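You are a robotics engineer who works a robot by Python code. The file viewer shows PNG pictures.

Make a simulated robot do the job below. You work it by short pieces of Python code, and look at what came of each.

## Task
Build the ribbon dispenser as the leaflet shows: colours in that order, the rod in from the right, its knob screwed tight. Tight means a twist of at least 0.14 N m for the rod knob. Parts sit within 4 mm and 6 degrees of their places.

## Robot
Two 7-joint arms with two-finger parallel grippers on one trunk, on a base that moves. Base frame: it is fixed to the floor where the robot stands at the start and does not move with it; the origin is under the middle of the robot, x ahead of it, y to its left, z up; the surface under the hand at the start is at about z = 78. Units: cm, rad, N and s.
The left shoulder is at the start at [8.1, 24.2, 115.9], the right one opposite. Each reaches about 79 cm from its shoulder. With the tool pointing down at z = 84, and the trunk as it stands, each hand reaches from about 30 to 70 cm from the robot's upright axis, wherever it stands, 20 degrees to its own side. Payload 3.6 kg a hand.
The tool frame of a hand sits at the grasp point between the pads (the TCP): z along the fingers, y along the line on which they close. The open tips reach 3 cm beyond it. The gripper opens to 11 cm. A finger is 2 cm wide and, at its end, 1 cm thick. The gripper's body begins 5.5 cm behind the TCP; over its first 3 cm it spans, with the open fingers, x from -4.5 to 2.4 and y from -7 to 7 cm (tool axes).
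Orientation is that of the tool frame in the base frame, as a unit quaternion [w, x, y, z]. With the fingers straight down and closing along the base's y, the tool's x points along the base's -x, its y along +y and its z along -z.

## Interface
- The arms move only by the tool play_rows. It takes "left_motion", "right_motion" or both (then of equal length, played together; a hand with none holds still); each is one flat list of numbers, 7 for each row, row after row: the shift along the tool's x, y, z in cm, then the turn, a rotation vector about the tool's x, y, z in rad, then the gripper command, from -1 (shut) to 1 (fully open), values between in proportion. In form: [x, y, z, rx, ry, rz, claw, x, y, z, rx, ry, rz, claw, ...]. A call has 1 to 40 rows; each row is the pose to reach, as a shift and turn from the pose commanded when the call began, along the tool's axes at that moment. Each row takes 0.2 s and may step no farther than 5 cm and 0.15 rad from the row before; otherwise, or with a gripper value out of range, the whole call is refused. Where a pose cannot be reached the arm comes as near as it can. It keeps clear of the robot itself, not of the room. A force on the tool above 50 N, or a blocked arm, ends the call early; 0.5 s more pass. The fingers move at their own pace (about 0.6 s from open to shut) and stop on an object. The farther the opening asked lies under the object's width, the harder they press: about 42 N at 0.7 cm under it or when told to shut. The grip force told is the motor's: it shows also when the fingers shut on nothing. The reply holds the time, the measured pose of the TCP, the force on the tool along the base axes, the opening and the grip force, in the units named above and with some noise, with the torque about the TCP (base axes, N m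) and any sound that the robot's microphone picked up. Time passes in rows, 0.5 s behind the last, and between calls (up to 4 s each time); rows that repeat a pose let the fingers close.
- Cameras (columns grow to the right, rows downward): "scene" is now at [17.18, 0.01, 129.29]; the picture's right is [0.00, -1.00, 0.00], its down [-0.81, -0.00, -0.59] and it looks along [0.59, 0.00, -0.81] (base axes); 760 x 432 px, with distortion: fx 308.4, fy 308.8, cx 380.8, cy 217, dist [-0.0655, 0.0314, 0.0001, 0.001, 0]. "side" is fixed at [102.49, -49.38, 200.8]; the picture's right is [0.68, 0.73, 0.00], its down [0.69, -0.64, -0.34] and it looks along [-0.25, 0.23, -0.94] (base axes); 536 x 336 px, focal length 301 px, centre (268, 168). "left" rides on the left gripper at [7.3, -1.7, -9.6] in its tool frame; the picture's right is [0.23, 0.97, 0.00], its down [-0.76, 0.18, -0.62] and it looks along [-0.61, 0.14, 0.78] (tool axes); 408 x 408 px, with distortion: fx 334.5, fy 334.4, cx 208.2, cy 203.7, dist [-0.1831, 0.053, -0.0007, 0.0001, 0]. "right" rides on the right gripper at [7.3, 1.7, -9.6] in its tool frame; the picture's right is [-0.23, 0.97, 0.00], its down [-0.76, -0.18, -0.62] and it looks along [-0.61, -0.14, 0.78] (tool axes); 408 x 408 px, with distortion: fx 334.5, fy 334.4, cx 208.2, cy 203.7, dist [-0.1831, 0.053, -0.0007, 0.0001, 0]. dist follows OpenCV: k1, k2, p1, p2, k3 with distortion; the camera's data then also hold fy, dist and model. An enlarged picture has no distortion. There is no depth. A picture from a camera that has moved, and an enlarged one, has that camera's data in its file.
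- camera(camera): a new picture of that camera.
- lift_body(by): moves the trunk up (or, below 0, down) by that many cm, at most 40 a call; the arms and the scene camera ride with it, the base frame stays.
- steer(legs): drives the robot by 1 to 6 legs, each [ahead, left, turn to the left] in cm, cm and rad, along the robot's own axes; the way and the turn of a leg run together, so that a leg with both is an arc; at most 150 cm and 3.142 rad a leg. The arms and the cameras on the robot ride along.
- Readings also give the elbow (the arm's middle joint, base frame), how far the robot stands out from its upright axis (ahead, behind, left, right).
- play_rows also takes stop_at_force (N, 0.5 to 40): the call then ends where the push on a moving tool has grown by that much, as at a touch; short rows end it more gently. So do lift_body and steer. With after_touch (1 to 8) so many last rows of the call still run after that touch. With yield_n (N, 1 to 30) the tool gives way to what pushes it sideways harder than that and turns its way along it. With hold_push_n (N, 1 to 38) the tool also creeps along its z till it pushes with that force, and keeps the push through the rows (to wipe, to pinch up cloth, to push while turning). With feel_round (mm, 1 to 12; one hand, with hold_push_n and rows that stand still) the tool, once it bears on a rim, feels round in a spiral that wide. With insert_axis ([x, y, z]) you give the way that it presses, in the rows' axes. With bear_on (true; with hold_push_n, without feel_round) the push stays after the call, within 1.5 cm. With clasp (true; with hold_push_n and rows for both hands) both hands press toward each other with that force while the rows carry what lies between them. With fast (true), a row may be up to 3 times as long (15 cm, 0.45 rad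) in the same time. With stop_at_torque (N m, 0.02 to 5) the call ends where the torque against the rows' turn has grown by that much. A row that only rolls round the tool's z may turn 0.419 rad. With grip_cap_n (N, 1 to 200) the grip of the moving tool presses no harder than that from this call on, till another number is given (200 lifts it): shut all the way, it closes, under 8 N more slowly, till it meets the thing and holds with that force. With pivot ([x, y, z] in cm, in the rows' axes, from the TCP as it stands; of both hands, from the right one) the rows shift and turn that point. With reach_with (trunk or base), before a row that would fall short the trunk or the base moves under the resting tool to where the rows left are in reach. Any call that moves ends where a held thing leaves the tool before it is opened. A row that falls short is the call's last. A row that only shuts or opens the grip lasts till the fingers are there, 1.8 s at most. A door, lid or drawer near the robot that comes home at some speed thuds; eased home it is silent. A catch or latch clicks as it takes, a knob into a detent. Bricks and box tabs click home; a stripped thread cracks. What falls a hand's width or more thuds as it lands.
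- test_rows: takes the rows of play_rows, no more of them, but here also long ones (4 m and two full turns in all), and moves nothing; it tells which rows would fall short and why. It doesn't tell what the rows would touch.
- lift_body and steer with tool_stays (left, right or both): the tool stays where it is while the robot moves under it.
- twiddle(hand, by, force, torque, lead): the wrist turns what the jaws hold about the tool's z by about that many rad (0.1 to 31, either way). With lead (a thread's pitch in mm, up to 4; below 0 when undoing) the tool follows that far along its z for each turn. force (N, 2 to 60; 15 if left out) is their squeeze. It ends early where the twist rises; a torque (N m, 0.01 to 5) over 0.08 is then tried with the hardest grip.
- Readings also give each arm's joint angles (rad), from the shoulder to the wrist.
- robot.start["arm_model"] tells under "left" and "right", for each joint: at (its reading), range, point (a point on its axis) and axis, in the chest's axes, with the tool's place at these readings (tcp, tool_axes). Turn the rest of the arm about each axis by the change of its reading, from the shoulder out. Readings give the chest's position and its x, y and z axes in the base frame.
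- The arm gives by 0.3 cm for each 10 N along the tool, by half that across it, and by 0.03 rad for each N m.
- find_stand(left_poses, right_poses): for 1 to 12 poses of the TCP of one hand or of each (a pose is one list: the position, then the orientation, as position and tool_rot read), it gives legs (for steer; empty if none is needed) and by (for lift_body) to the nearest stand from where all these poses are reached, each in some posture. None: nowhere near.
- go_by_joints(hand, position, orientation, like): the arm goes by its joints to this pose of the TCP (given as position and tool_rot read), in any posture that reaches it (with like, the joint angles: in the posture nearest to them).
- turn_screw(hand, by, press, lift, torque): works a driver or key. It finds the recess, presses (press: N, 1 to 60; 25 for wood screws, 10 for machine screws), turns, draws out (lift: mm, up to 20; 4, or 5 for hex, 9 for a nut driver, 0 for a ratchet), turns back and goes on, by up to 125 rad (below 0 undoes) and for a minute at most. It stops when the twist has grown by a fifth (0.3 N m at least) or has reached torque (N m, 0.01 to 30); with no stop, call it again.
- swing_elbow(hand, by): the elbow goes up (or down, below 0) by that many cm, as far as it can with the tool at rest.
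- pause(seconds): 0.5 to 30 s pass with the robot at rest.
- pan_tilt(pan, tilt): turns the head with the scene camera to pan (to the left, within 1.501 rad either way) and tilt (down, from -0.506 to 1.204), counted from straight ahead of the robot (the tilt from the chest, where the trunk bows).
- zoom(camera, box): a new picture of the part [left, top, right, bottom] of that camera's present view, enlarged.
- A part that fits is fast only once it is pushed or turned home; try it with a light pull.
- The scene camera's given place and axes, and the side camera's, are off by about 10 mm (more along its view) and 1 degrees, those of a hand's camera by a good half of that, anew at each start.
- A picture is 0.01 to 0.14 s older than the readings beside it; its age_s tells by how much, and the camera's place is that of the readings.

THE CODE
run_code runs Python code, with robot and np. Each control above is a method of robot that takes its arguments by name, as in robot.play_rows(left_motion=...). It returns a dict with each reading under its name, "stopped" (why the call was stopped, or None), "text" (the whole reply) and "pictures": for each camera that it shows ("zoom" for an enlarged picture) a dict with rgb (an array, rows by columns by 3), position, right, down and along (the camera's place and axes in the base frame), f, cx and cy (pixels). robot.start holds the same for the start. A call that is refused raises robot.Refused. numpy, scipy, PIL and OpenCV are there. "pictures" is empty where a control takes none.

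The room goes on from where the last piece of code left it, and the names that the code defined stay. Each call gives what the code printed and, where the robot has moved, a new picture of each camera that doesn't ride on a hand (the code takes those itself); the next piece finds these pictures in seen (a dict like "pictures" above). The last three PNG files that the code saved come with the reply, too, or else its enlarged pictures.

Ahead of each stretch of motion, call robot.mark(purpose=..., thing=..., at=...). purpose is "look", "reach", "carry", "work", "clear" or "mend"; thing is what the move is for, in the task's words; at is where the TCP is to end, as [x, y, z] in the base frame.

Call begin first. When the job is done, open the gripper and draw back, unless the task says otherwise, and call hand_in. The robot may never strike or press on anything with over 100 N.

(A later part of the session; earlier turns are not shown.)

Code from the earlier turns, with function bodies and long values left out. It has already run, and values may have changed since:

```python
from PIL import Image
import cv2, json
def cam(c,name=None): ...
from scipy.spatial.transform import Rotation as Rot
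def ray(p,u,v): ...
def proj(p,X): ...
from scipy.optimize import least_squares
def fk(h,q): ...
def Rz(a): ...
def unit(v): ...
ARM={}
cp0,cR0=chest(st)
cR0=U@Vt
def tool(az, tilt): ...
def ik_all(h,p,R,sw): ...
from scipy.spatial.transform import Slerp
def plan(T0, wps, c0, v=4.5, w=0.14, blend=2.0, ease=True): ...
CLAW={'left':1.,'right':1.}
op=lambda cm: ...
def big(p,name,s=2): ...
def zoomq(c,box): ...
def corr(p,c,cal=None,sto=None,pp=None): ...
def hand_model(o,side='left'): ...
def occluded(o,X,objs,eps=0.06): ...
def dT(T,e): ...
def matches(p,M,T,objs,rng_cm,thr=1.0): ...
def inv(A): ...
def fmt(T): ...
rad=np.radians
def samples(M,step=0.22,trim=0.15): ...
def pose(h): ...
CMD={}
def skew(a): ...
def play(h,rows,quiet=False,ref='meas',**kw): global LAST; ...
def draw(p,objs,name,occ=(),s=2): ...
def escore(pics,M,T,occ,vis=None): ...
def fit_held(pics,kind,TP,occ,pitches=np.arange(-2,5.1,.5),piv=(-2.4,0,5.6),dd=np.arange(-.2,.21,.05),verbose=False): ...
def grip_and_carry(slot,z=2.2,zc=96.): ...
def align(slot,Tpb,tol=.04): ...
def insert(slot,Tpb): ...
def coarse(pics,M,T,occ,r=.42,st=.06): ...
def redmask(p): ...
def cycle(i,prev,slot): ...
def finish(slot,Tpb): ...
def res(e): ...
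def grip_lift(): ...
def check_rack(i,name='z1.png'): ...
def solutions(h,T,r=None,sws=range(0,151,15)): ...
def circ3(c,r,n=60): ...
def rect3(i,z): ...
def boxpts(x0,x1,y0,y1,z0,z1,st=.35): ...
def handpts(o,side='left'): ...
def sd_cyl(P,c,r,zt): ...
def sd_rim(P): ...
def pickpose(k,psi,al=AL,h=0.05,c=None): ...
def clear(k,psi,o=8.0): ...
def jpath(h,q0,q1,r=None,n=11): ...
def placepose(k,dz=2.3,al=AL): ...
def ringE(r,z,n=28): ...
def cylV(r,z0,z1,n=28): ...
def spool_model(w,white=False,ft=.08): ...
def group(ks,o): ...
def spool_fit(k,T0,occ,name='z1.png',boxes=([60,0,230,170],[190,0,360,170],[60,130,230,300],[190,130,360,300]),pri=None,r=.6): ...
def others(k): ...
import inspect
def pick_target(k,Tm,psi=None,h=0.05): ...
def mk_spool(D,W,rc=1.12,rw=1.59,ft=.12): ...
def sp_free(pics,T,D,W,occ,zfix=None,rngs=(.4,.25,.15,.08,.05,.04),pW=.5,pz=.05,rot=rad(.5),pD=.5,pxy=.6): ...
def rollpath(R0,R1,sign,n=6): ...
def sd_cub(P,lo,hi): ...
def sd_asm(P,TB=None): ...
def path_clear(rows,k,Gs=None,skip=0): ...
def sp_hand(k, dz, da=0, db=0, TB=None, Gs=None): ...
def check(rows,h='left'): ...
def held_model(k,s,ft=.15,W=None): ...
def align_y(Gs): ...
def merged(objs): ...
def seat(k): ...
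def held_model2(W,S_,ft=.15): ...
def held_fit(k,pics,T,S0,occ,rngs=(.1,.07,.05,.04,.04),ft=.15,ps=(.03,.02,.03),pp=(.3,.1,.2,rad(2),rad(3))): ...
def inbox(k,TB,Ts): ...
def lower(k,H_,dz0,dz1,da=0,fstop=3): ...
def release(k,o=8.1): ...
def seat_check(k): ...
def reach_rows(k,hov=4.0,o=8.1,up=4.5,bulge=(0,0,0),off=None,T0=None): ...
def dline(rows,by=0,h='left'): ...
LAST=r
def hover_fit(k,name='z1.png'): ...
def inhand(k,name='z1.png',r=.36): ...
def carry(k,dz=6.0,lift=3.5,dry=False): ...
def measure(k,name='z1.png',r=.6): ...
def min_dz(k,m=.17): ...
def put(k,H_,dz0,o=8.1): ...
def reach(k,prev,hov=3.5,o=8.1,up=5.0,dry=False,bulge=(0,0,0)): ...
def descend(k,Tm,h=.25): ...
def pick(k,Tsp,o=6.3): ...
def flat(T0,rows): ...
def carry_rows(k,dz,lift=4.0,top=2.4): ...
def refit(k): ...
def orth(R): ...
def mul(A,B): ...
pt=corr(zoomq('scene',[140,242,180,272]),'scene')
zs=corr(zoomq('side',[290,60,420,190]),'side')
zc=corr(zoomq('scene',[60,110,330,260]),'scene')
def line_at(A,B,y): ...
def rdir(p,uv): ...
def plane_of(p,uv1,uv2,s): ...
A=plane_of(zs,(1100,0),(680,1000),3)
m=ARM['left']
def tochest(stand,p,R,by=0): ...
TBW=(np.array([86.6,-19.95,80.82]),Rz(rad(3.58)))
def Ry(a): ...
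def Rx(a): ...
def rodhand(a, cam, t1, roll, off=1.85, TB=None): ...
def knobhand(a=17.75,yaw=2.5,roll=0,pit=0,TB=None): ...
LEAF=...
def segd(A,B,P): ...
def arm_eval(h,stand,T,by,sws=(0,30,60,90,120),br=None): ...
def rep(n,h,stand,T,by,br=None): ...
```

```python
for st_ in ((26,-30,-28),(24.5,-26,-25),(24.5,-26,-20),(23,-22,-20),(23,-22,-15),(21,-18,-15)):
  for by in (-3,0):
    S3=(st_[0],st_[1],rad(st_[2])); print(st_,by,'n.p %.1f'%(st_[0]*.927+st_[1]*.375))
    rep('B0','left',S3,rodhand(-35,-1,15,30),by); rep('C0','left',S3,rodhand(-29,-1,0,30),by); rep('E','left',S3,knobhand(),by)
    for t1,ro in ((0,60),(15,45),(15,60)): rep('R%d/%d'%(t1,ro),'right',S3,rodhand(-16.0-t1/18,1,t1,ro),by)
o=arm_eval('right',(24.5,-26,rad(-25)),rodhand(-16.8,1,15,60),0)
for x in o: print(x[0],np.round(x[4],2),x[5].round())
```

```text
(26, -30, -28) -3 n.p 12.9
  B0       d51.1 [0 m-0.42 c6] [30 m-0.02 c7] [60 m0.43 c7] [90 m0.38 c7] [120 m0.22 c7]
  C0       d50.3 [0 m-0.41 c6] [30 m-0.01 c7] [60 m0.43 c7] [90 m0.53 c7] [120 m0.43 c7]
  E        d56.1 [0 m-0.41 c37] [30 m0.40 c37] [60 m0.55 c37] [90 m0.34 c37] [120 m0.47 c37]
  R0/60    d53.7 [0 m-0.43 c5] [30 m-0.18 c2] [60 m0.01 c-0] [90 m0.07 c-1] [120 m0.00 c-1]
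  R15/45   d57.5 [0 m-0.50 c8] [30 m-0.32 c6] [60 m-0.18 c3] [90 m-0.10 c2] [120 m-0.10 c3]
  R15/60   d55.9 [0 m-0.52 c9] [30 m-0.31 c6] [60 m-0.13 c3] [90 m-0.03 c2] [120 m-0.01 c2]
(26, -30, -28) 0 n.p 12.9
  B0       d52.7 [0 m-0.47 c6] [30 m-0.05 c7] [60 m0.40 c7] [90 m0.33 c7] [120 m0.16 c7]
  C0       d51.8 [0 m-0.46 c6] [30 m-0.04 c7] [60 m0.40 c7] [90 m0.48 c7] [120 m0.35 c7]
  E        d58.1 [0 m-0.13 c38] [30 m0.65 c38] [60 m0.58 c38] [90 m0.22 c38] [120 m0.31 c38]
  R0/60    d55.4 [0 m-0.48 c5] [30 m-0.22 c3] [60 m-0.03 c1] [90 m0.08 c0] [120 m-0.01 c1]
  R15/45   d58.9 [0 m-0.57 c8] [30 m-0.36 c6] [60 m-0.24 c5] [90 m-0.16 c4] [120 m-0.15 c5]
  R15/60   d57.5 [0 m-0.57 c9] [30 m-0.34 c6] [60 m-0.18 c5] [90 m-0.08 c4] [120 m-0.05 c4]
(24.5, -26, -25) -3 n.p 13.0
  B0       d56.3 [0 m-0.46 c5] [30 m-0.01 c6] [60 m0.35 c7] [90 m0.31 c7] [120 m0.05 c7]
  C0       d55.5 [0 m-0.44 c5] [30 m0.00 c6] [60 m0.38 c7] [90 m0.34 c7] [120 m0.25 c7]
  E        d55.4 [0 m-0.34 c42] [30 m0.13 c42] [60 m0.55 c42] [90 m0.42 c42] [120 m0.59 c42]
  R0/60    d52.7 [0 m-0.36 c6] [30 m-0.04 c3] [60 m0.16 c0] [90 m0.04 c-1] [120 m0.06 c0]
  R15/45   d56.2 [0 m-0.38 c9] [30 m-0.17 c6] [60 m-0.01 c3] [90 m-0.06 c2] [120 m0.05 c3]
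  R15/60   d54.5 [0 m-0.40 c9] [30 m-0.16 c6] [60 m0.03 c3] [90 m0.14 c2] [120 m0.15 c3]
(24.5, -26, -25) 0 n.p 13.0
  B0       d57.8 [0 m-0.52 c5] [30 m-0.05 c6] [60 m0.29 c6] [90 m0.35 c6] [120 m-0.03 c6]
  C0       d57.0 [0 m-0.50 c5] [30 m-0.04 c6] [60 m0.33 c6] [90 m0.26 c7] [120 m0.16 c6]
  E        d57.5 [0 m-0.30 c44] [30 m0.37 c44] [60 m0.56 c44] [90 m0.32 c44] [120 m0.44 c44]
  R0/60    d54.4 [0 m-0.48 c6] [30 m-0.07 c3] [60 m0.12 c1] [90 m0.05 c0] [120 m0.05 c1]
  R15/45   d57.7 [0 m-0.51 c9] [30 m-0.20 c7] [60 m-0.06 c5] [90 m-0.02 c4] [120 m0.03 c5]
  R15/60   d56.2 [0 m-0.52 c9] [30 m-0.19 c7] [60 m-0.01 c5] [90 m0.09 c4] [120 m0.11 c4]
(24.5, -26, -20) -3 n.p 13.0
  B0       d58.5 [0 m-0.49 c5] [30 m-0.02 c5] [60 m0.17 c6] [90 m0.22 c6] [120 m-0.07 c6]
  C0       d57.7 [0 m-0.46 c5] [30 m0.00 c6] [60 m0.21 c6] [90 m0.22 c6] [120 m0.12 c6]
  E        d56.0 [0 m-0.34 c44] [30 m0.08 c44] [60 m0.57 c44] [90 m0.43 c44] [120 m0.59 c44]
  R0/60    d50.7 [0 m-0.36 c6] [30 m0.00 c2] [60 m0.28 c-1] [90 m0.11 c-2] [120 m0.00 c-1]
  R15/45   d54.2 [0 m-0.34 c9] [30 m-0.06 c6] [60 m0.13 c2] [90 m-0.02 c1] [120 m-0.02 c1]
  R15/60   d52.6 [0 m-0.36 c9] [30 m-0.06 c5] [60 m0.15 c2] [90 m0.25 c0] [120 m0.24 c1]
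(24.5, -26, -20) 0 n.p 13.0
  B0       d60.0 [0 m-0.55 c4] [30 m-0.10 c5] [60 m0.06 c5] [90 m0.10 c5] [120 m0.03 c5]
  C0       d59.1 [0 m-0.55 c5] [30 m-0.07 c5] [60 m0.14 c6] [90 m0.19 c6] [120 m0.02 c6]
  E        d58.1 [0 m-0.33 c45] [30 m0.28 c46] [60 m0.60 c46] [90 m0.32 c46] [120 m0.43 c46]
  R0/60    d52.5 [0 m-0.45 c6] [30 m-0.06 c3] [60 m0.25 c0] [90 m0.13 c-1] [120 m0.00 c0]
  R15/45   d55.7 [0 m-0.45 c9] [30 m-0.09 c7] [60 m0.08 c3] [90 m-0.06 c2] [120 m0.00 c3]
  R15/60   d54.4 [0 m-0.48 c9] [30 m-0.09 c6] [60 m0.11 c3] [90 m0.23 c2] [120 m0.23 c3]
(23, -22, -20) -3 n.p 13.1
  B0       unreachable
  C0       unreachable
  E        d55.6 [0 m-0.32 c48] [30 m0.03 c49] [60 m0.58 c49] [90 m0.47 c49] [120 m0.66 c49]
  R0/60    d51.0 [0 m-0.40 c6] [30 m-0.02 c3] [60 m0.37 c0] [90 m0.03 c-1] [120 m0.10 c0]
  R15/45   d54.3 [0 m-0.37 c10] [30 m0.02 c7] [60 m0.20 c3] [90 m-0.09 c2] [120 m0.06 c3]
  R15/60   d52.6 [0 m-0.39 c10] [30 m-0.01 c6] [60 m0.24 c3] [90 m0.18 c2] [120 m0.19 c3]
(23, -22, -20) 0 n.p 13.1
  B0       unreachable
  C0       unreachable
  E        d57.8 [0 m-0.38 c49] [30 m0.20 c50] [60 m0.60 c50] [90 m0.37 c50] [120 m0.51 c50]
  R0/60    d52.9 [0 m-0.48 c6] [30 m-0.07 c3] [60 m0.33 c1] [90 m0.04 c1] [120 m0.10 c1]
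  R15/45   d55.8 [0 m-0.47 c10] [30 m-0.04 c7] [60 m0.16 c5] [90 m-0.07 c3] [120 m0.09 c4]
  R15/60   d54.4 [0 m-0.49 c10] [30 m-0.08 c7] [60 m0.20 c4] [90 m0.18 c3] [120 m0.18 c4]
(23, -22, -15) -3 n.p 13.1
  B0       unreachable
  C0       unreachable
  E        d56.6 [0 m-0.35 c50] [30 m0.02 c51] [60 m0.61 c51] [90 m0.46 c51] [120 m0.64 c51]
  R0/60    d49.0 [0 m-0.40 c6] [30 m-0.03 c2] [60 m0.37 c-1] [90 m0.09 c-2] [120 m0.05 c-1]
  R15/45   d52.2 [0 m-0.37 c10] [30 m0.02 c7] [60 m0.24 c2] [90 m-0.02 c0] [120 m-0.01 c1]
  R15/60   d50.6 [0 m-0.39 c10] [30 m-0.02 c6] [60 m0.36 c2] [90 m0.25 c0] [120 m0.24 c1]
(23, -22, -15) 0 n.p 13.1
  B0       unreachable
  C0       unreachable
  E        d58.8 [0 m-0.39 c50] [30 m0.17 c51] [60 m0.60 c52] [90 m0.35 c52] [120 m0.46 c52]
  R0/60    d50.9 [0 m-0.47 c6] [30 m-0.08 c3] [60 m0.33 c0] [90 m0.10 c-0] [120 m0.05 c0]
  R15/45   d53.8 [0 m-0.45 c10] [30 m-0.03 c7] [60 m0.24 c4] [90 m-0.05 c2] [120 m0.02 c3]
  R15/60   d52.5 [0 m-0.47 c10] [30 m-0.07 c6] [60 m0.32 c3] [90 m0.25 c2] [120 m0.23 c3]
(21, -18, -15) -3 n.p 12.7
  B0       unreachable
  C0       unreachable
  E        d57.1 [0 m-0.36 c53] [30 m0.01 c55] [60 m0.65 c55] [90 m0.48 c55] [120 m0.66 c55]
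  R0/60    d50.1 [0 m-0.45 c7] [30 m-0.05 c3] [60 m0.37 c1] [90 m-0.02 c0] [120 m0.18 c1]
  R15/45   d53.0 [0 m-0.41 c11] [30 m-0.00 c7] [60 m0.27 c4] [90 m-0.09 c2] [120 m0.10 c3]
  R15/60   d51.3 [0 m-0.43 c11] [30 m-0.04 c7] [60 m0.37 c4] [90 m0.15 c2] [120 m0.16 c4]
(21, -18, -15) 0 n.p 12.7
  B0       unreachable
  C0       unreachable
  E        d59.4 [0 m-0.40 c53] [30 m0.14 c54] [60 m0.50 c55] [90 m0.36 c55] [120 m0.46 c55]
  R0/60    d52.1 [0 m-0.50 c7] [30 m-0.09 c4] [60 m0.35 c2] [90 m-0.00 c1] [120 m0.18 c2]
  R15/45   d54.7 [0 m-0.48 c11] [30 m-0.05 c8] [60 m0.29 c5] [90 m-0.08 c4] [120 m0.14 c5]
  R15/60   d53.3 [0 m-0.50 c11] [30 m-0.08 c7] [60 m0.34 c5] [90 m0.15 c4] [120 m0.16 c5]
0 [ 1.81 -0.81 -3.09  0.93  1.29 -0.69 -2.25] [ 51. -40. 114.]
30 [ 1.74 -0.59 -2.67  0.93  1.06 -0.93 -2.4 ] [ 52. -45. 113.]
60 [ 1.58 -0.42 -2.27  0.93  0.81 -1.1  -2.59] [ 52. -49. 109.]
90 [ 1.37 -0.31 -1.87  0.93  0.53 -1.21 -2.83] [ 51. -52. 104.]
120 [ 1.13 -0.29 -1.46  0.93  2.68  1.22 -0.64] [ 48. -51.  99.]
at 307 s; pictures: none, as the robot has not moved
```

```python
RTIP=np.array([61.85,16.06,80.57]); RDIR=np.array([np.cos(rad(21.1)),np.sin(rad(21.1)),0])
def rodpick(L,cam,t1,off=1.85,tip=None,d=None):
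    tip=RTIP if tip is None else tip; d=RDIR if d is None else d; F=(np.zeros(3),Rz(np.arctan2(d[1],d[0])-np.pi/2)); R=F[1]@Rx(-t1)@tool(90*cam,0); return tip-d*L-R[:,2]*off,R
def lst(n,h,stand,T,by,sws=(45,60,75,90,105,120)):
    print(n,np.round(T[0],1)); pc,Rc,c,M=tochest(stand,*T,by)
    for sw in sws:
        s=['%s m%.2f'%(np.round(q,1),m_) for q,m_,E,W,d in ik_all(h,pc,Rc,rad(sw)) if m_>0]
        if s: E=ik_all(h,pc,Rc,rad(sw))[0]; print('   ',sw,'d%.0f'%E[4],(c+M@E[2]).round(),' | '.join(s))
st=LAST['robot x, y, heading']; SB=(26.2,-36.9,rad(-24))
for cam_ in (-1,1):
    lst('pick now cam%d'%cam_,'left',st,rodpick(21,cam_,15),4.3,(60,90,120))
    lst('pick B cam%d'%cam_,'left',SB,rodpick(21,cam_,15),4.3,(60,90,120))
    lst('B0 cam%d'%cam_,'left',SB,rodhand(-37,cam_,15,25),4.3,(60,90,120))
    lst('B1 cam%d'%cam_,'left',SB,rodhand(-17,cam_,15,25),4.3,(60,90,120))
    lst('C0 cam%d'%cam_,'left',SB,rodhand(-27,cam_,0,25),4.3,(60,90,120))
```

```text
pick now cam-1 [42.7  8.7 82.4]
    60 d33 [ 26.  17. 119.] [ 1.7  1.9 -2.3  2.2  1.7 -1.3  1.1] m0.27 | [ 1.7  1.9 -2.3  2.2 -2.2  1.3 -2.8] m0.16
    90 d33 [ 19.  12. 108.] [-0.9  0.9  0.6  2.2  1.7 -1.9  1.1] m0.26 | [ 2.2  2.3 -2.5  2.2  1.7 -1.9  1.1] m0.03
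    120 d33 [19.  4. 98.] [-0.6  0.5  0.7  2.2  1.9 -2.6  1.3] m0.24
pick B cam-1 [42.7  8.7 82.4]
    90 d34 [ 21.   2. 108.] [-1.1  0.2  1.   2.1  1.7 -2.   0.8] m0.07 | [-1.1  0.2  1.   2.1 -2.7  2.   2.6] m0.07
    120 d34 [23. -6. 98.] [-0.7  0.   1.2  2.1  1.8 -2.6  0.9] m0.24 | [-0.7  0.   1.2  2.1  2.8  2.6  1.9] m0.07
B0 cam-1 [ 88.1 -56.4  85.5]
    60 d54 [ 71. -29. 117.] [ 1.7  0.1 -2.2  1.1  1.5 -0.8 -2.8] m0.21 | [ 1.7  0.1 -2.2  1.1 -2.1  0.8 -0.1] m0.38
    90 d54 [ 71. -26. 111.] [ 1.4  0.2 -1.7  1.1  1.3 -1.1 -2.9] m0.14 | [ 1.4  0.2 -1.7  1.1 -2.5  1.1 -0.3] m0.35
B1 cam-1 [ 86.9 -36.5  85.5]
    60 d43 [ 73. -10. 120.] [ 1.8  0.7 -2.3  1.7  1.1 -0.8 -2.6] m0.29 | [ 1.8  0.7 -2.3  1.7 -2.5  0.8  0.1] m0.29
    90 d43 [ 70.  -6. 110.] [ 1.3  0.9 -1.5  1.7  1.1 -1.2 -2.9] m0.13 | [ 1.3  0.9 -1.5  1.7 -2.7  1.2 -0.4] m0.19
C0 cam-1 [ 87.5 -46.9  85.6]
    60 d51 [ 73. -24. 119.] [ 1.7  0.3 -2.2  1.3  1.5 -1.2 -2.6] m0.36 | [ 1.7  0.3 -2.2  1.3 -2.2  1.2 -0.1] m0.36
    90 d51 [ 72. -21. 111.] [ 1.4  0.4 -1.7  1.3  1.3 -1.5 -2.7] m0.33 | [ 1.4  0.4 -1.7  1.3 -2.7  1.5 -0.4] m0.17
    120 d51 [ 69. -21. 104.] [ 1.1  0.3 -1.1  1.3  1.1 -1.8 -2.8] m0.20
pick now cam1 [42.7  8.7 82.4]
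    60 d33 [ 26.  17. 119.] [ 1.7  1.9 -2.3  2.2  1.7 -1.3 -2.1] m0.27 | [ 1.7  1.9 -2.3  2.2 -2.2  1.3  0.3] m0.27
    90 d33 [ 19.  12. 108.] [-0.9  0.9  0.6  2.2  1.7 -1.9 -2. ] m0.26 | [-0.9  0.9  0.6  2.2 -2.7  1.9 -0.1] m0.20 | [ 2.2  2.3 -2.5  2.2  1.7 -1.9 -2. ] m0.03 | [ 2.2  2.3 -2.5  2.2 -2.7  1.9 -0.1] m0.03
    120 d33 [19.  4. 98.] [-0.6  0.5  0.7  2.2  1.9 -2.6 -1.8] m0.24
pick B cam1 [42.7  8.7 82.4]
    90 d34 [ 21.   2. 108.] [-1.1  0.2  1.   2.1  1.7 -2.  -2.3] m0.07 | [-1.1  0.2  1.   2.1 -2.7  2.  -0.5] m0.07
    120 d34 [23. -6. 98.] [-0.7  0.   1.2  2.1  1.8 -2.6 -2.2] m0.24 | [-0.7  0.   1.2  2.1  2.8  2.6 -1.2] m0.07
B0 cam1 [ 88.1 -56.4  85.5]
    60 d54 [ 71. -29. 117.] [ 1.7  0.1 -2.2  1.1  1.5 -0.8  0.4] m0.38
    90 d54 [ 71. -26. 111.] [ 1.4  0.2 -1.7  1.1  1.3 -1.1  0.3] m0.62 | [ 1.4  0.2 -1.7  1.1 -2.5  1.1  2.8] m0.20
    120 d54 [ 68. -26. 105.] [ 1.1  0.2 -1.2  1.1  1.  -1.4  0.1] m0.59
B1 cam1 [ 86.9 -36.5  85.5]
    60 d43 [ 73. -10. 120.] [ 1.8  0.7 -2.3  1.7  1.1 -0.8  0.5] m0.29
    90 d43 [ 70.  -6. 110.] [ 1.3  0.9 -1.5  1.7  1.1 -1.2  0.3] m0.78 | [ 1.3  0.9 -1.5  1.7 -2.7  1.2  2.8] m0.19
    120 d43 [ 65.  -7. 101.] [ 0.7  0.7 -0.8  1.7  1.  -1.5  0. ] m0.78
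C0 cam1 [ 87.5 -46.9  85.6]
    60 d51 [ 73. -24. 119.] [ 1.7  0.3 -2.2  1.3  1.5 -1.2  0.5] m0.36
    90 d51 [ 72. -21. 111.] [ 1.4  0.4 -1.7  1.3  1.3 -1.5  0.5] m0.79 | [ 1.4  0.4 -1.7  1.3 -2.7  1.5  2.7] m0.17
    120 d51 [ 69. -21. 104.] [ 1.1  0.3 -1.1  1.3  1.1 -1.8  0.3] m0.74
at 307 s; pictures: none, as the robot has not moved
```

```python
def rodpick(L,cam,t1,roll=0,off=1.85,tip=None,d=None):
    tip=RTIP if tip is None else tip; d=RDIR if d is None else d; R=Rz(np.arctan2(d[1],d[0])-np.pi/2)@Ry(-roll)@Rx(-t1)@tool(90*cam,0); return tip-d*L-R[:,2]*off,R
for t1,ro in ((0,0),(0,-15),(0,15)):
    lst('pick t%d r%d'%(t1,ro),'left',st,rodpick(21,-1,t1,ro),4.3,(45,60,75,90))
lst('B0','left',SB,rodhand(-37,-1,0,25),4.3,(45,60,75,90,105)); lst('B1','left',SB,rodhand(-16.2,-1,0,25),4.3,(45,60,75,90,105)); lst('B1 r10','left',SB,rodhand(-16.2,-1,0,10),4.3,(45,60,75,90,105))
SE=(21,-17.5,rad(-18))
lst('E','left',SE,knobhand(),-1.5,(30,45,60,75,90,105,120))
for az in (-86,-30,180): lst('knob %d'%az,'left',SE,(np.array([67.5,-14.9,81.4]),tool(az,0)),-1.5,(60,90))
lst('R','right',SE,rodhand(-16.8,1,15,60),-1.5); lst('R cam-1','right',SE,rodhand(-16.8,-1,15,60),-1.5); rep('R','right',SE,rodhand(-16.8,1,15,60),-1.5)
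```

```text
pick t0 r0 [42.3  8.5 82.4]
    45 d30 [ 25.  17. 123.] [ 1.3  2.  -2.1  2.3  1.2 -0.9  1.2] m0.21 | [ 1.3  2.  -2.1  2.3 -2.4  0.9 -2.4] m0.21
    60 d30 [ 20.  15. 119.] [ 1.7  2.1 -2.4  2.3  1.3 -1.2  1.1] m0.21 | [ 1.7  2.1 -2.4  2.3 -2.5  1.2 -2.7] m0.21
    75 d30 [ 16.  12. 114.] [ 1.9  2.3 -2.4  2.3  1.4 -1.4  1. ] m0.12 | [ 1.9  2.3 -2.4  2.3 -2.6  1.4 -2.9] m0.06
    90 d30 [ 14.   8. 108.] [-1.   0.7  0.7  2.3  1.4 -1.7  1. ] m0.15 | [ 2.1  2.5 -2.5  2.3  1.4 -1.7  1. ] m0.09
pick t0 r-15 [42.4  8.1 82.4]
    45 d28 [ 30.  18. 121.] [ 1.2  1.8 -2.1  2.4  1.1 -1.3  1.7] m0.12 | [ 1.2  1.8 -2.1  2.4 -2.8  1.3 -2.2] m0.05
    60 d28 [ 25.  17. 117.] [ 1.8  2.  -2.5  2.4  1.1 -1.5  1.5] m0.05
    75 d28 [ 20.  14. 113.] [-1.1  1.   0.5  2.4  1.2 -1.7  1.4] m0.04
    90 d28 [ 17.  10. 108.] [-0.9  0.8  0.5  2.4  1.2 -1.9  1.3] m0.12
pick t0 r15 [42.1  8.9 82.4]
    45 d34 [ 22.  16. 123.] [ 1.4  2.1 -2.2  2.2  1.7 -0.7  0.5] m0.36 | [ 1.4  2.1 -2.2  2.2 -1.8  0.7 -3. ] m0.02
    60 d34 [ 18.  14. 119.] [ 1.7  2.2 -2.3  2.2  1.7 -1.   0.6] m0.25
    75 d34 [ 15.  11. 114.] [ 1.9  2.4 -2.4  2.2  1.7 -1.3  0.6] m0.20
    90 d34 [ 13.   7. 108.] [-1.   0.6  0.8  2.2  1.7 -1.6  0.6] m0.14 | [-1.   0.6  0.8  2.2 -2.4  1.6  2.9] m0.14 | [ 2.1  2.5 -2.4  2.2  1.7 -1.6  0.6] m0.04 | [ 2.1  2.5 -2.4  2.2 -2.4  1.6  2.9] m0.04
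B0 [ 88.1 -56.9  85.6]
    45 d58 [ 68. -36. 117.] [ 1.7 -0.1 -2.4  0.8  2.  -1.1 -2.9] m0.10 | [ 1.7 -0.1 -2.4  0.8 -1.7  1.1 -0.3] m0.15
    60 d58 [ 68. -34. 115.] [ 1.6 -0.1 -2.2  0.8  1.8 -1.2 -2.9] m0.14 | [ 1.6 -0.1 -2.2  0.8 -2.   1.2 -0.4] m0.33
    75 d58 [ 69. -33. 113.] [ 1.5 -0.  -1.9  0.8  1.6 -1.3 -2.8] m0.15 | [ 1.5 -0.  -1.9  0.8 -2.3  1.3 -0.4] m0.38
    90 d58 [ 68. -32. 111.] [ 1.4  0.  -1.7  0.8  1.4 -1.4 -2.9] m0.15 | [ 1.4  0.  -1.7  0.8 -2.5  1.4 -0.5] m0.32
    105 d58 [ 68. -32. 109.] [ 1.3  0.  -1.5  0.8  1.2 -1.5 -2.9] m0.12 | [ 1.3  0.  -1.5  0.8 -2.8  1.5 -0.6] m0.07
B1 [ 86.8 -36.2  85.6]
    45 d45 [ 73. -18. 124.] [ 1.9  0.5 -2.5  1.7  1.4 -0.9 -2.5] m0.05 | [ 1.9  0.5 -2.5  1.7 -2.3  0.9  0.1] m0.05
    60 d45 [ 73. -14. 120.] [ 1.8  0.6 -2.3  1.7  1.3 -1.1 -2.6] m0.31 | [ 1.8  0.6 -2.3  1.7 -2.4  1.1 -0. ] m0.31
    75 d45 [ 73. -11. 116.] [ 1.6  0.7 -2.   1.7  1.3 -1.3 -2.6] m0.38 | [ 1.6  0.7 -2.   1.7 -2.6  1.3 -0.2] m0.27
    90 d45 [ 71. -10. 111.] [ 1.3  0.7 -1.6  1.7  1.3 -1.5 -2.7] m0.32 | [ 1.3  0.7 -1.6  1.7 -2.8  1.5 -0.4] m0.08
    105 d45 [ 69. -10. 106.] [ 1.1  0.7 -1.3  1.7  1.2 -1.7 -2.8] m0.24
B1 r10 [ 87.3 -36.1  85.7]
    45 d48 [ 73. -18. 124.] [ 1.9  0.5 -2.5  1.5 -1.7  0.9 -0.4] m0.08
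    60 d48 [ 73. -15. 120.] [ 1.8  0.6 -2.2  1.5  1.8 -1.1 -3. ] m0.01 | [ 1.8  0.6 -2.2  1.5 -1.9  1.1 -0.4] m0.35
    75 d48 [ 73. -12. 116.] [ 1.6  0.7 -1.9  1.5  1.7 -1.3 -3. ] m0.05 | [ 1.6  0.7 -1.9  1.5 -2.2  1.3 -0.6] m0.66
    90 d48 [ 72. -11. 112.] [ 1.4  0.7 -1.6  1.5  1.6 -1.5 -2.9] m0.07 | [ 1.4  0.7 -1.6  1.5 -2.4  1.5 -0.7] m0.43
    105 d48 [ 70. -11. 107.] [ 1.2  0.7 -1.2  1.5  1.5 -1.7 -2.9] m0.07 | [ 1.2  0.7 -1.2  1.5 -2.7  1.7 -0.9] m0.18
E [85.4 -2.2 83.9]
    30 d57 [ 64.  16. 105.] [ 1.5  0.8 -2.5  0.8 -1.6 -1.8  1.2] m0.07
    45 d57 [ 63.  17. 104.] [ 1.4  0.8 -2.2  0.8 -1.9 -1.7  1.2] m0.39 | [ 1.4  0.8 -2.2  0.8  0.2  1.7 -2.9] m0.09
    60 d57 [ 61.  18. 102.] [ 1.2  0.9 -1.8  0.8 -2.2 -1.6  1.3] m0.64 | [ 1.2  0.9 -1.8  0.8 -0.   1.6 -2.8] m0.21
    75 d57 [ 60.  19. 101.] [ 1.1  0.9 -1.5  0.8 -2.5 -1.6  1.4] m0.36 | [ 1.1  0.9 -1.5  0.8 -0.3  1.6 -2.7] m0.33
    90 d57 [58. 19. 98.] [ 0.9  0.9 -1.1  0.8 -2.8 -1.6  1.5] m0.09 | [ 0.9  0.9 -1.1  0.8 -0.5  1.6 -2.6] m0.45
    105 d57 [57. 18. 96.] [ 0.8  0.8 -0.8  0.8 -0.8  1.6 -2.5] m0.54
    120 d57 [56. 17. 95.] [ 0.7  0.7 -0.5  0.8 -1.1  1.6 -2.4] m0.61
knob -86 [ 67.5 -14.9  81.4]
    60 d38 [ 67.   9. 117.] [ 1.9  0.6 -2.3  2.   1.8 -1.1 -2.7] m0.28 | [ 1.9  0.6 -2.3  2.  -2.   1.1 -0.1] m0.28
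    90 d38 [ 65.  13. 107.] [ 1.5  0.7 -1.7  2.   1.7 -1.7 -2.6] m0.45 | [ 1.5  0.7 -1.7  2.  -2.4  1.7 -0.4] m0.47
knob -30 [ 67.5 -14.9  81.4]
    60 d38 [ 67.   9. 117.] [ 1.9  0.6 -2.3  2.   1.8 -1.1 -1.7] m0.28 | [ 1.9  0.6 -2.3  2.  -2.   1.1  0.9] m0.28
    90 d38 [ 65.  13. 107.] [ 1.5  0.7 -1.7  2.   1.7 -1.7 -1.6] m0.55 | [ 1.5  0.7 -1.7  2.  -2.4  1.7  0.6] m0.47
knob 180 [ 67.5 -14.9  81.4]
    60 d38 [ 67.   9. 117.] [ 1.9  0.6 -2.3  2.   1.8 -1.1  2. ] m0.28 | [ 1.9  0.6 -2.3  2.  -2.   1.1 -1.8] m0.28
    90 d38 [ 65.  13. 107.] [ 1.5  0.7 -1.7  2.   1.7 -1.7  2.1] m0.55 | [ 1.5  0.7 -1.7  2.  -2.4  1.7 -2.1] m0.47
R [ 86.1 -36.3  84.8]
    45 d53 [ 53. -46. 113.] [ 1.8 -0.1 -2.4  1.2  0.8 -1.  -2.4] m0.15
    60 d53 [ 52. -49. 110.] [ 1.7 -0.1 -2.2  1.2  0.7 -1.1 -2.6] m0.35
    75 d53 [ 51. -50. 107.] [ 1.6  0.  -2.   1.2  0.6 -1.1 -2.7] m0.27
    90 d53 [ 50. -51. 104.] [ 1.4  0.1 -1.8  1.2  0.5 -1.2 -2.9] m0.11
    105 d53 [ 49. -51. 100.] [ 1.3  0.1 -1.5  1.2  2.9  1.2 -0.6] m0.01
    120 d53 [ 47. -50.  97.] [ 1.1  0.  -1.3  1.2  2.7  1.2 -0.8] m0.13
R cam-1 [ 86.1 -36.3  84.8]
    45 d53 [ 53. -46. 113.] [ 1.8 -0.1 -2.4  1.2  0.8 -1.   0.7] m0.15
    60 d53 [ 52. -49. 110.] [ 1.7 -0.1 -2.2  1.2  0.7 -1.1  0.6] m0.35
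    75 d53 [ 51. -50. 107.] [ 1.6  0.  -2.   1.2  0.6 -1.1  0.4] m0.42
    90 d53 [ 50. -51. 104.] [ 1.4  0.1 -1.8  1.2  0.5 -1.2  0.2] m0.46
    105 d53 [ 49. -51. 100.] [ 1.3  0.1 -1.5  1.2  0.4 -1.2  0.1] m0.47 | [ 1.3  0.1 -1.5  1.2  2.9  1.2  2.6] m0.01
    120 d53 [ 47. -50.  97.] [ 1.1  0.  -1.3  1.2  0.3 -1.2 -0.1] m0.45 | [ 1.1  0.  -1.3  1.2  2.7  1.2  2.4] m0.13
  R        d53.4 [0 m-0.47 c11] [30 m-0.06 c8] [60 m0.35 c5] [90 m0.11 c4] [120 m0.13 c5]
at 307 s; pictures: none, as the robot has not moved
```

```python
COL_done=True
T0=CMD['left']; pe,Re=rodpick(21,-1,0); ph=pe+[0,0,4.0]
sl=Slerp([0,1],Rot.from_matrix([T0[1],Re])); p1=T0[0]+[-.3,1.0,5.0]
wps=[(p1,T0[1],op(8.0))]
for s,z,c in ((.3,95,6.5),(.6,93,4.5),(.85,89.5,3.6)):
    wps.append((np.array([*(p1[:2]+(ph[:2]-p1[:2])*s),z]),sl(s).as_matrix(),op(c)))
wps.append((ph+[0,0,.8],Re,op(3.6)))
rows=plan(T0,wps,CLAW['left'],v=4.3,w=.14,blend=4)+[(ph+[0,0,z],Re,op(3.6)) for z in (.3,.07,0)]
print(path_clear(rows,'orange')); print(dline(rows))
if check(rows):
    robot.mark(purpose='reach',thing='rod',at=[float(x) for x in pe])
    r=play('left',rows,ref='cmd'); big(cam('left'),'b.png',2)
```

```text
asm1.6 asm3.4 asm3.8 asm4.9 asm6.9 asm9.2 kno10.9 kno11.1 kno11.0 rim10.4 rim9.6 rim9.1 rim8.6 tab7.8 tab6.9 tab6.2 tab5.9 tab5.4 tab5.2 tab5.1
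55 53 50 47 45 42 40 37 35 33 31 29 28 27 27 27 27 27 27 28
20 every row is in reach
left t 311.8 p [42.43  8.42 86.32] F [0.5, 0.1, 0.7] T [0.03, -0.01, 0.0] open 3.59 g 0.0 elb [25.05, 16.14, 127.06] q [ 0.99  2.04 -1.81  2.39 -2.32  0.88 -2.45]
at 312 s; pictures: scene, side, b.png
```

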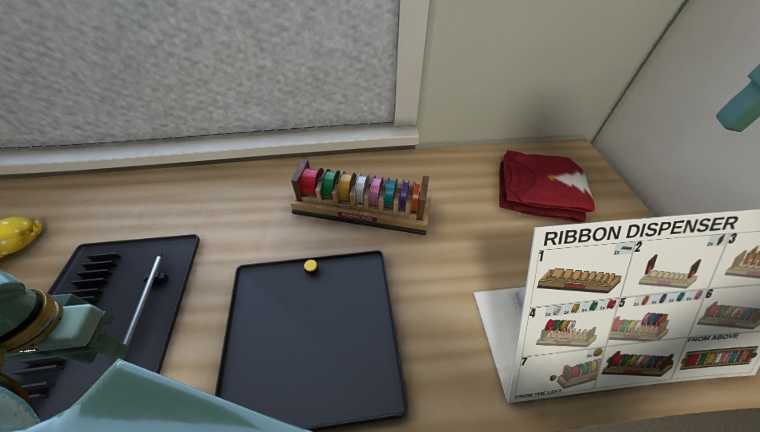

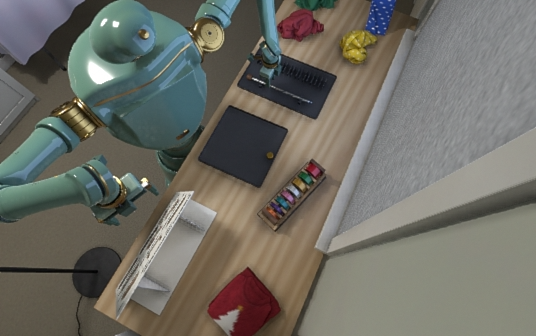

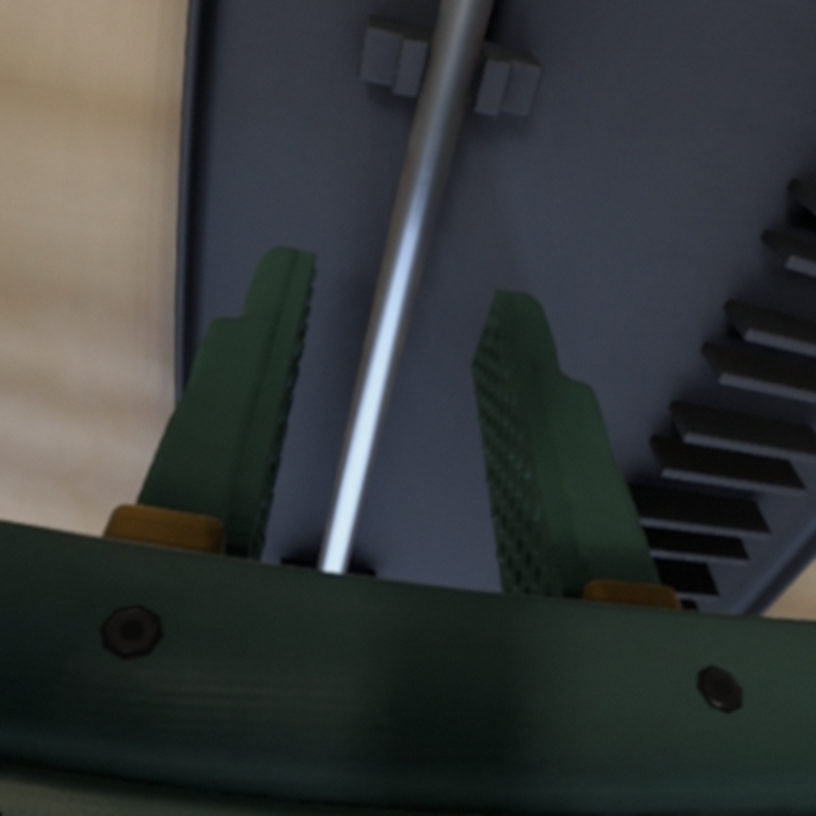

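```python
def rod_sil(p,T,segs):
    c=T[1].T@(np.array(p['position'])-T[0]); D=np.hypot(c[0],c[2]); a0=np.arctan2(c[2],c[0]); E=[]
    for s0,s1,r_ in segs:
        for sg in (1,-1):
            a=a0+sg*np.arccos(r_/D); x,z=r_*np.cos(a),r_*np.sin(a); E.append(((x,-s0,z),(x,-s1,z)))
    return dict(H=[],E=np.array(E))
def rod_fit(pics,T,segs,occ,pri=(.5,.3,rad(1),rad(1)),rngs=(.4,.25,.15,.08,.05,.04),s0=15,thr=.7,name=None,wts=None):
    # T: frame at the tip, y toward the tip; parameters: x, z shift at s0, yaw, pitch
    x=np.zeros(4); pri=np.array(pri); C=(np.array([0,-s0,0.]),np.eye(3))
    TT=lambda x: mul(mul(T,C),mul((np.array([x[0],0,x[1]]),Rot.from_rotvec([x[3],0,x[2]]).as_matrix()),inv(C)))
    for rg in rngs:
        Tc=TT(x); ms=[(p,matches(p,rod_sil(p,Tc,segs),Tc,occ,rg,thr=thr),w) for p,w in zip(pics,wts or [1]*len(pics))]; ms=[(p,m,w) for p,m,w in ms if m is not None and len(m['X'])]
        def res(x):
            Tx=TT(x); return np.concatenate([x/pri*2]+[((proj(p,m['X']@Tx[1].T+Tx[0])-m['uv'])*m['n']).sum(1)/m['ppc']/.03*m['w']*w for p,m,w in ms])
        s=least_squares(res,x,loss='cauchy',f_scale=max(1,rg/.09),x_scale=pri); x=s.x
    print(' rod n',len(s.fun)-4,'med %.3f'%(np.median(np.abs(s.fun[4:]))*.03),'dx,dz',np.round(x[:2],3),'yaw,pitch',np.round(np.degrees(x[2:]),2)); T=TT(x)
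    if name:
        ims=[]
        for p in pics[:4]:
            draw(p,[(rod_sil(p,T,segs),T)],'/tmp/t_.png',occ=occ,s=1); ims.append(np.array(Image.open('/tmp/t_.png')))
        hh=max(i.shape[0] for i in ims); Image.fromarray(np.hstack([np.pad(i,((0,hh-i.shape[0]),(0,0),(0,0))) for i in ims])[:,:1690]).save(name)
    return T
H_=pose('left'); occ=[(hand_model(3.6),H_)]
pics=[corr(zoomq('left',b),'left') for b in ([180,0,270,90],[165,70,255,160],[145,140,235,230],[125,205,215,295])]
TRD=(RTIP.copy(),Rz(rad(21.1-90)))
sc_=[(escore(pics,rod_sil(pics[0],dT(TRD,np.array([dx,0,0,0,0,0])),[(5,29,.5)]),dT(TRD,np.array([dx,0,0,0,0,0])),occ)[0],dx) for dx in np.arange(-.8,.81,.1)]; print(np.round(sc_,1).T)
TRD=rod_fit(pics,dT(TRD,np.array([max(sc_)[1],0,0,0,0,0])),[(5,29,.5)],occ,pri=(.5,.3,rad(1),rad(.3)),rngs=(.15,.1,.06,.04),s0=21,name='z1.png')
print(fmt(TRD),'grip point in hand',np.round(inv(H_)[0]+H_[1].T@(TRD[0]-21*TRD[1][:,1]),2),'dir in hand',np.round(H_[1].T@TRD[1][:,1],4))
big(zoomq('side',[238,66,283,96]),'a.png',3)
```

```text
[[271.5 119.3  92.2 331.5 445.3 511.  492.6 447.  440.7 354.6 266.1 117.7 119.4 326.2 421.  426.5 388.6]
 [ -0.8  -0.7  -0.6  -0.5  -0.4  -0.3  -0.2  -0.1  -0.    0.1   0.2   0.3   0.4   0.5   0.6   0.7   0.8]]
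 rod n 186 med 0.013 dx,dz [-0.03 -1.06] yaw,pitch [  1.58 -11.7 ]
[61.11 16.74 75.25] rot [-10.22   7.01 -67.07] grip point in hand [0.19 0.23 7.  ] dir in hand [-0.98  0.03  0.2 ]
at 312 s; pictures: t_.png, z1.png, a.png
```

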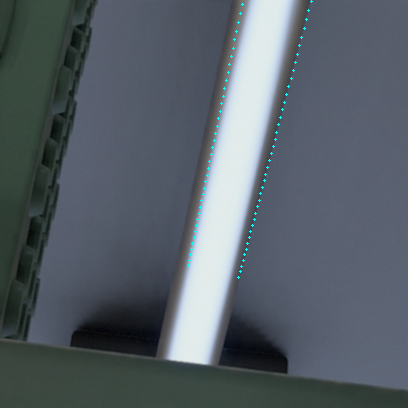

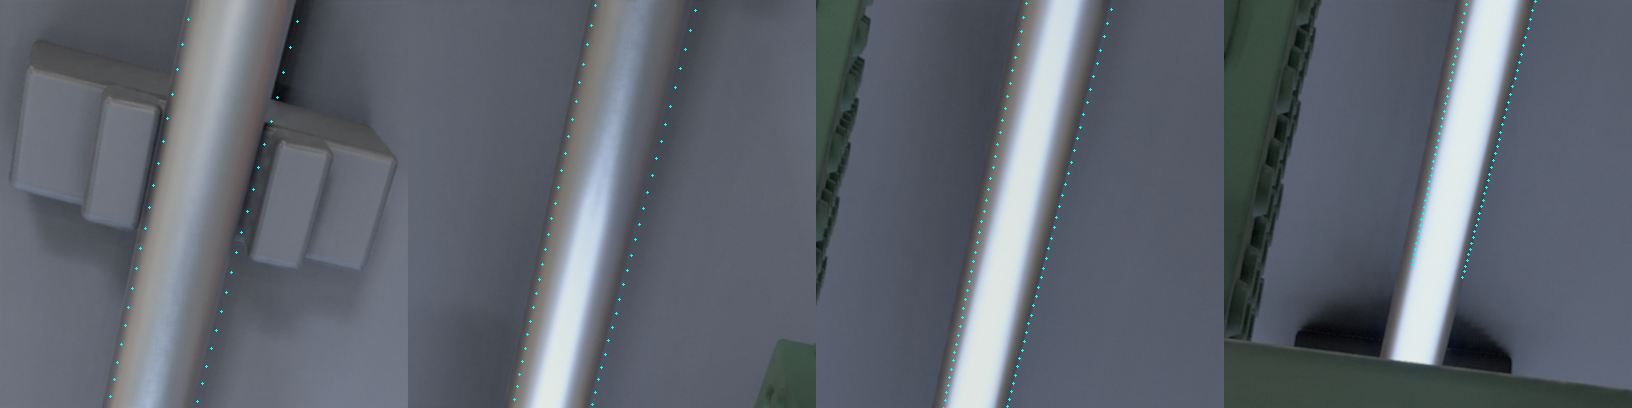

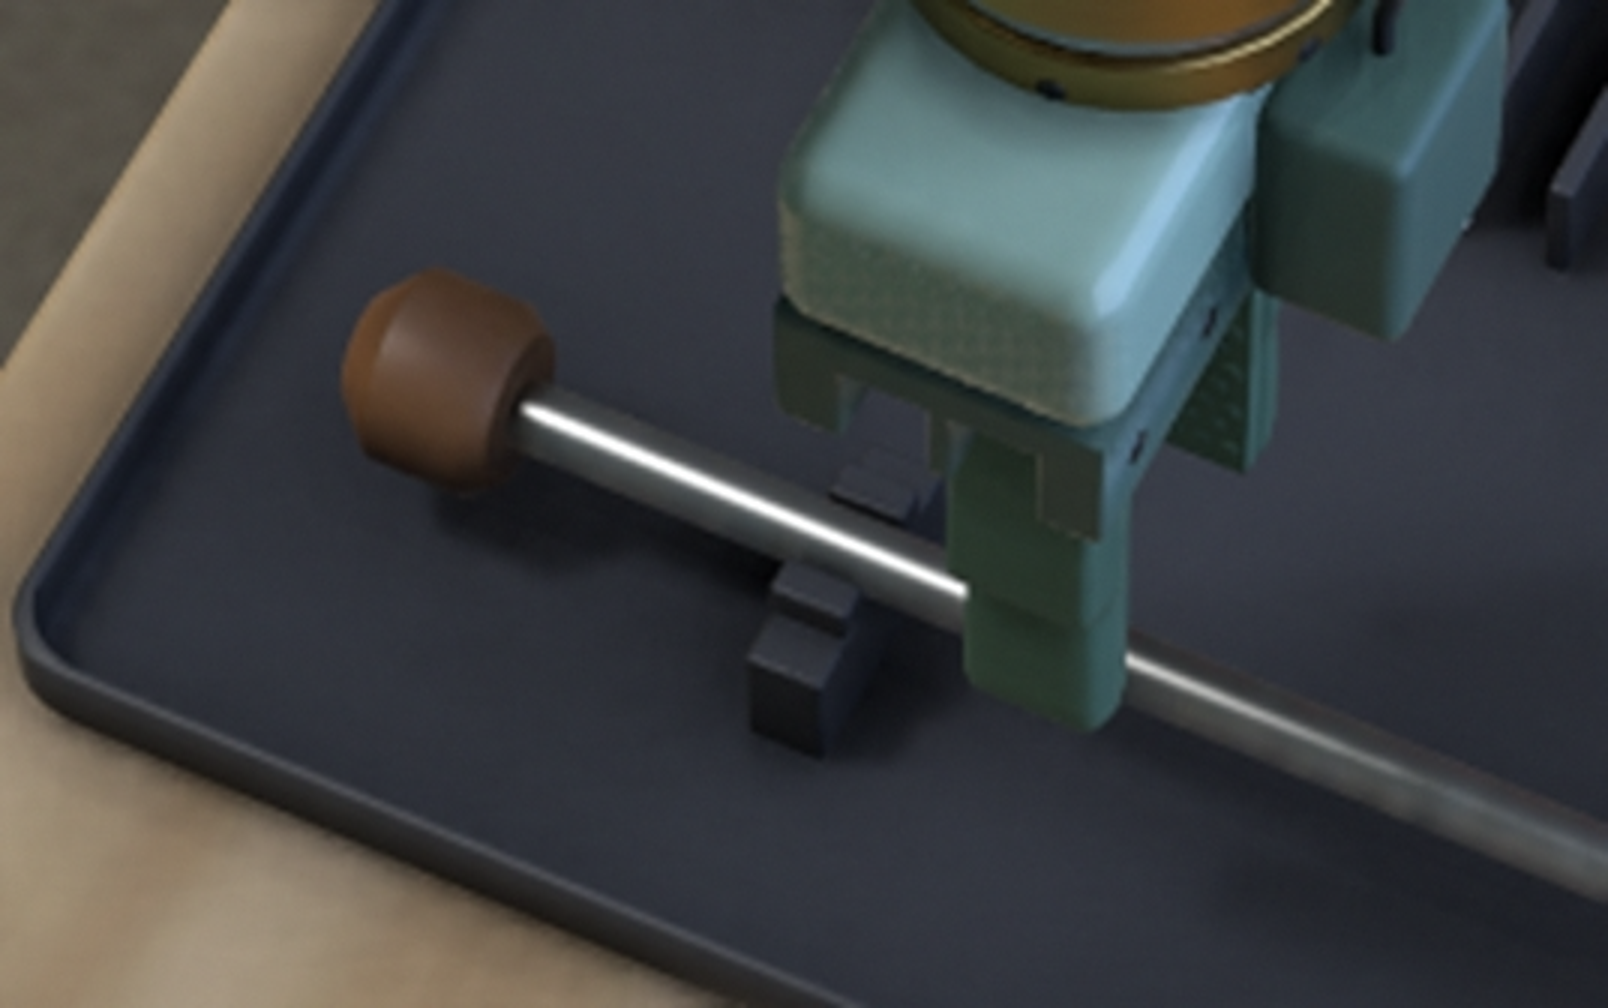

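```python
def feat(p,fn):
    q={k:v for k,v in p.items() if not k.startswith('_') or k=='_R'}; g=cv2.GaussianBlur(p['rgb'].astype(np.float32),(0,0),.7); f_=fn(g); q['rgb']=np.repeat((60+120*np.clip(f_,0,1))[:,:,None],3,2).astype(np.uint8); return q
def rod_on_tray(g):
    L=g.mean(2); c=(g[...,0]-g[...,2])/(L+10); bg=np.median(c); return np.maximum((c-bg)/.22,(L/np.median(L)-1.25)/.3)
def rod_fit(pics,T,segs,occ,pri=(.5,.3,rad(1),rad(1)),rngs=(.4,.25,.15,.08,.05,.04),s0=15,thr=.7,name=None,wts=None,show=None):
    x=np.zeros(4); pri=np.array(pri); C=(np.array([0,-s0,0.]),np.eye(3))
    TT=lambda x: mul(mul(T,C),mul((np.array([x[0],0,x[1]]),Rot.from_rotvec([x[3],0,x[2]]).as_matrix()),inv(C)))
    for rg in rngs:
        Tc=TT(x); ms=[(p,matches(p,rod_sil(p,Tc,segs),Tc,occ,rg,thr=thr),w) for p,w in zip(pics,wts or [1]*len(pics))]; ms=[(p,m,w) for p,m,w in ms if m is not None and len(m['X'])]; fs=max(1,rg/.09)
        def res(x):
            Tx=TT(x); e=np.concatenate([((proj(p,m['X']@Tx[1].T+Tx[0])-m['uv'])*m['n']).sum(1)/m['ppc']/.03*m['w']*w for p,m,w in ms])
            return np.concatenate([x/pri*3,np.sign(e)*fs*np.sqrt(np.log1p((e/fs)**2))])
        s=least_squares(res,x,x_scale=pri); x=s.x
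    print(' rod n',len(s.fun)-4,'med %.3f'%(np.median(np.abs(s.fun[4:]))*.03),'dx,dz',np.round(x[:2],3),'yaw,pitch',np.round(np.degrees(x[2:]),2)); T=TT(x)
    if name:
        ims=[]
        for p in (show or pics)[:4]:
            im=(255*(p['rgb']/255.)**.7).astype(np.uint8).copy(); X,_=samples(rod_sil(p,T,segs)); W=X@T[1].T+T[0]; W=W[~occluded(np.array(p['position']),W,occ)]
            for u,v in proj(p,W):
                if abs(u)<1e4 and abs(v)<1e4: cv2.circle(im,(int(round(u)),int(round(v))),1,(0,255,255),-1)
            ims.append(im)
        hh=max(i.shape[0] for i in ims); Image.fromarray(np.hstack([np.pad(i,((0,hh-i.shape[0]),(0,0),(0,0))) for i in ims])[:,:1690]).save(name)
    return T
fp=[feat(p,rod_on_tray) for p in pics]; Image.fromarray(np.hstack([p['rgb'] for p in fp])).save('a.png')
TRD=rod_fit(fp,dT((RTIP.copy(),Rz(rad(21.1-90))),np.array([-.2,0,0,0,0,0])),[(5,29,.5)],occ,pri=(.5,.3,rad(1),rad(.2)),rngs=(.3,.2,.1,.06,.04),s0=21,name='z1.png',show=pics)
print(fmt(TRD),'grip point in hand',np.round(inv(H_)[0]+H_[1].T@(TRD[0]-21*TRD[1][:,1]),2),'dir in hand',np.degrees(H_[1].T@TRD[1][:,1]))
```

```text
 rod n 185 med 0.008 dx,dz [ 0.01 -0.41] yaw,pitch [ 0.22 -0.01]
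[61.75 16.31 80.15] rot [ -0.01   0.01 -68.68] grip point in hand [0.19 0.09 6.35] dir in hand [-57.29   0.35   0.03]
at 312 s; pictures: a.png, z1.png
```

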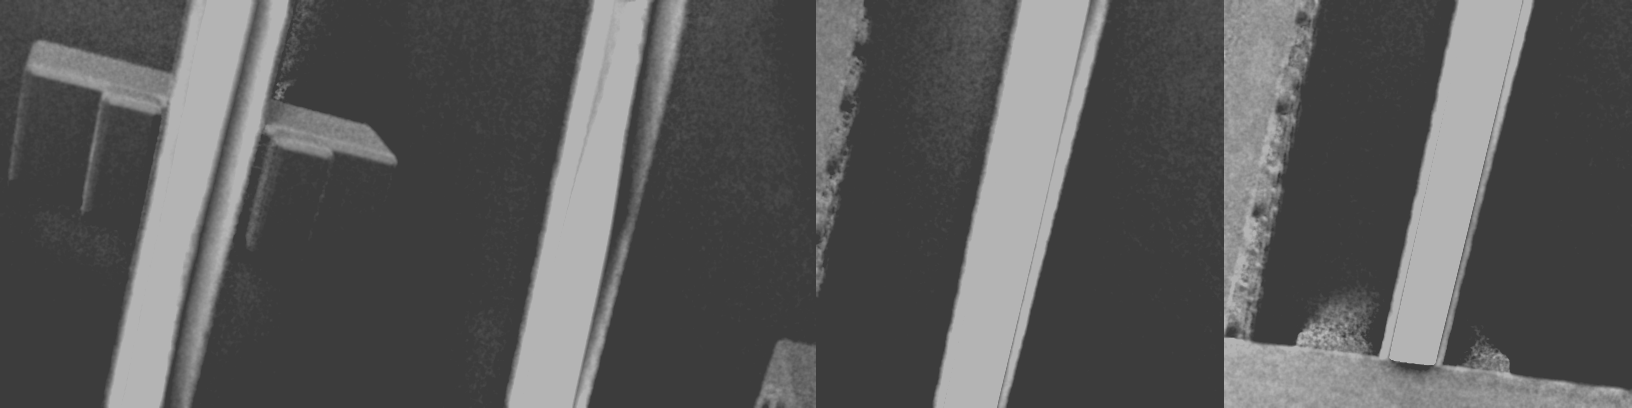

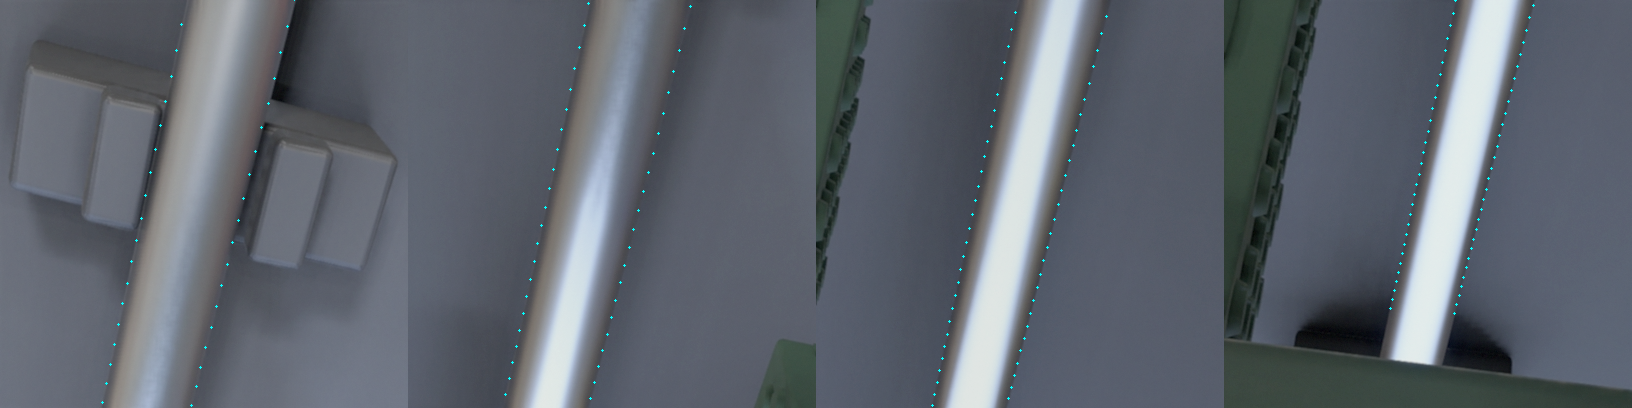

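```python
X=mul(CMD['left'],inv(H_)); tip=TRD[0].copy(); tip[2]=80.45; tip-=H_[1][:,1]*.04
pe,Re=rodpick(21,-1,0,off=1.8,tip=tip,d=unit(TRD[1][:,1]*[1,1,0])); pe=pe+Re[:,1]*.09; pe,Re=mul(X,(pe,Re)); print(np.round(pe-CMD['left'][0],2))
c=op(3.6); rows=[(pe+[0,0,z],Re,c) for z in (3.3,2.2,1.2,.5,.15,0)]+[(pe,Re,op(0.1))]
robot.mark(purpose='reach',thing='rod',at=[float(x) for x in pe])
r=play('left',rows,ref='cmd'); big(cam('left'),'b.png',2)
```

```text
[-0.23  0.07 -4.25]
left t 313.7 p [42.21  8.5  82.25] F [0.8, 0.5, 0.3] T [0.0, -0.03, -0.04] open 0.9 g 42.1 elb [27.51, 17.47, 124.54] q [ 1.    1.92 -1.93  2.29 -2.43  0.8  -2.3 ]
at 314 s; pictures: scene, side, b.png
```

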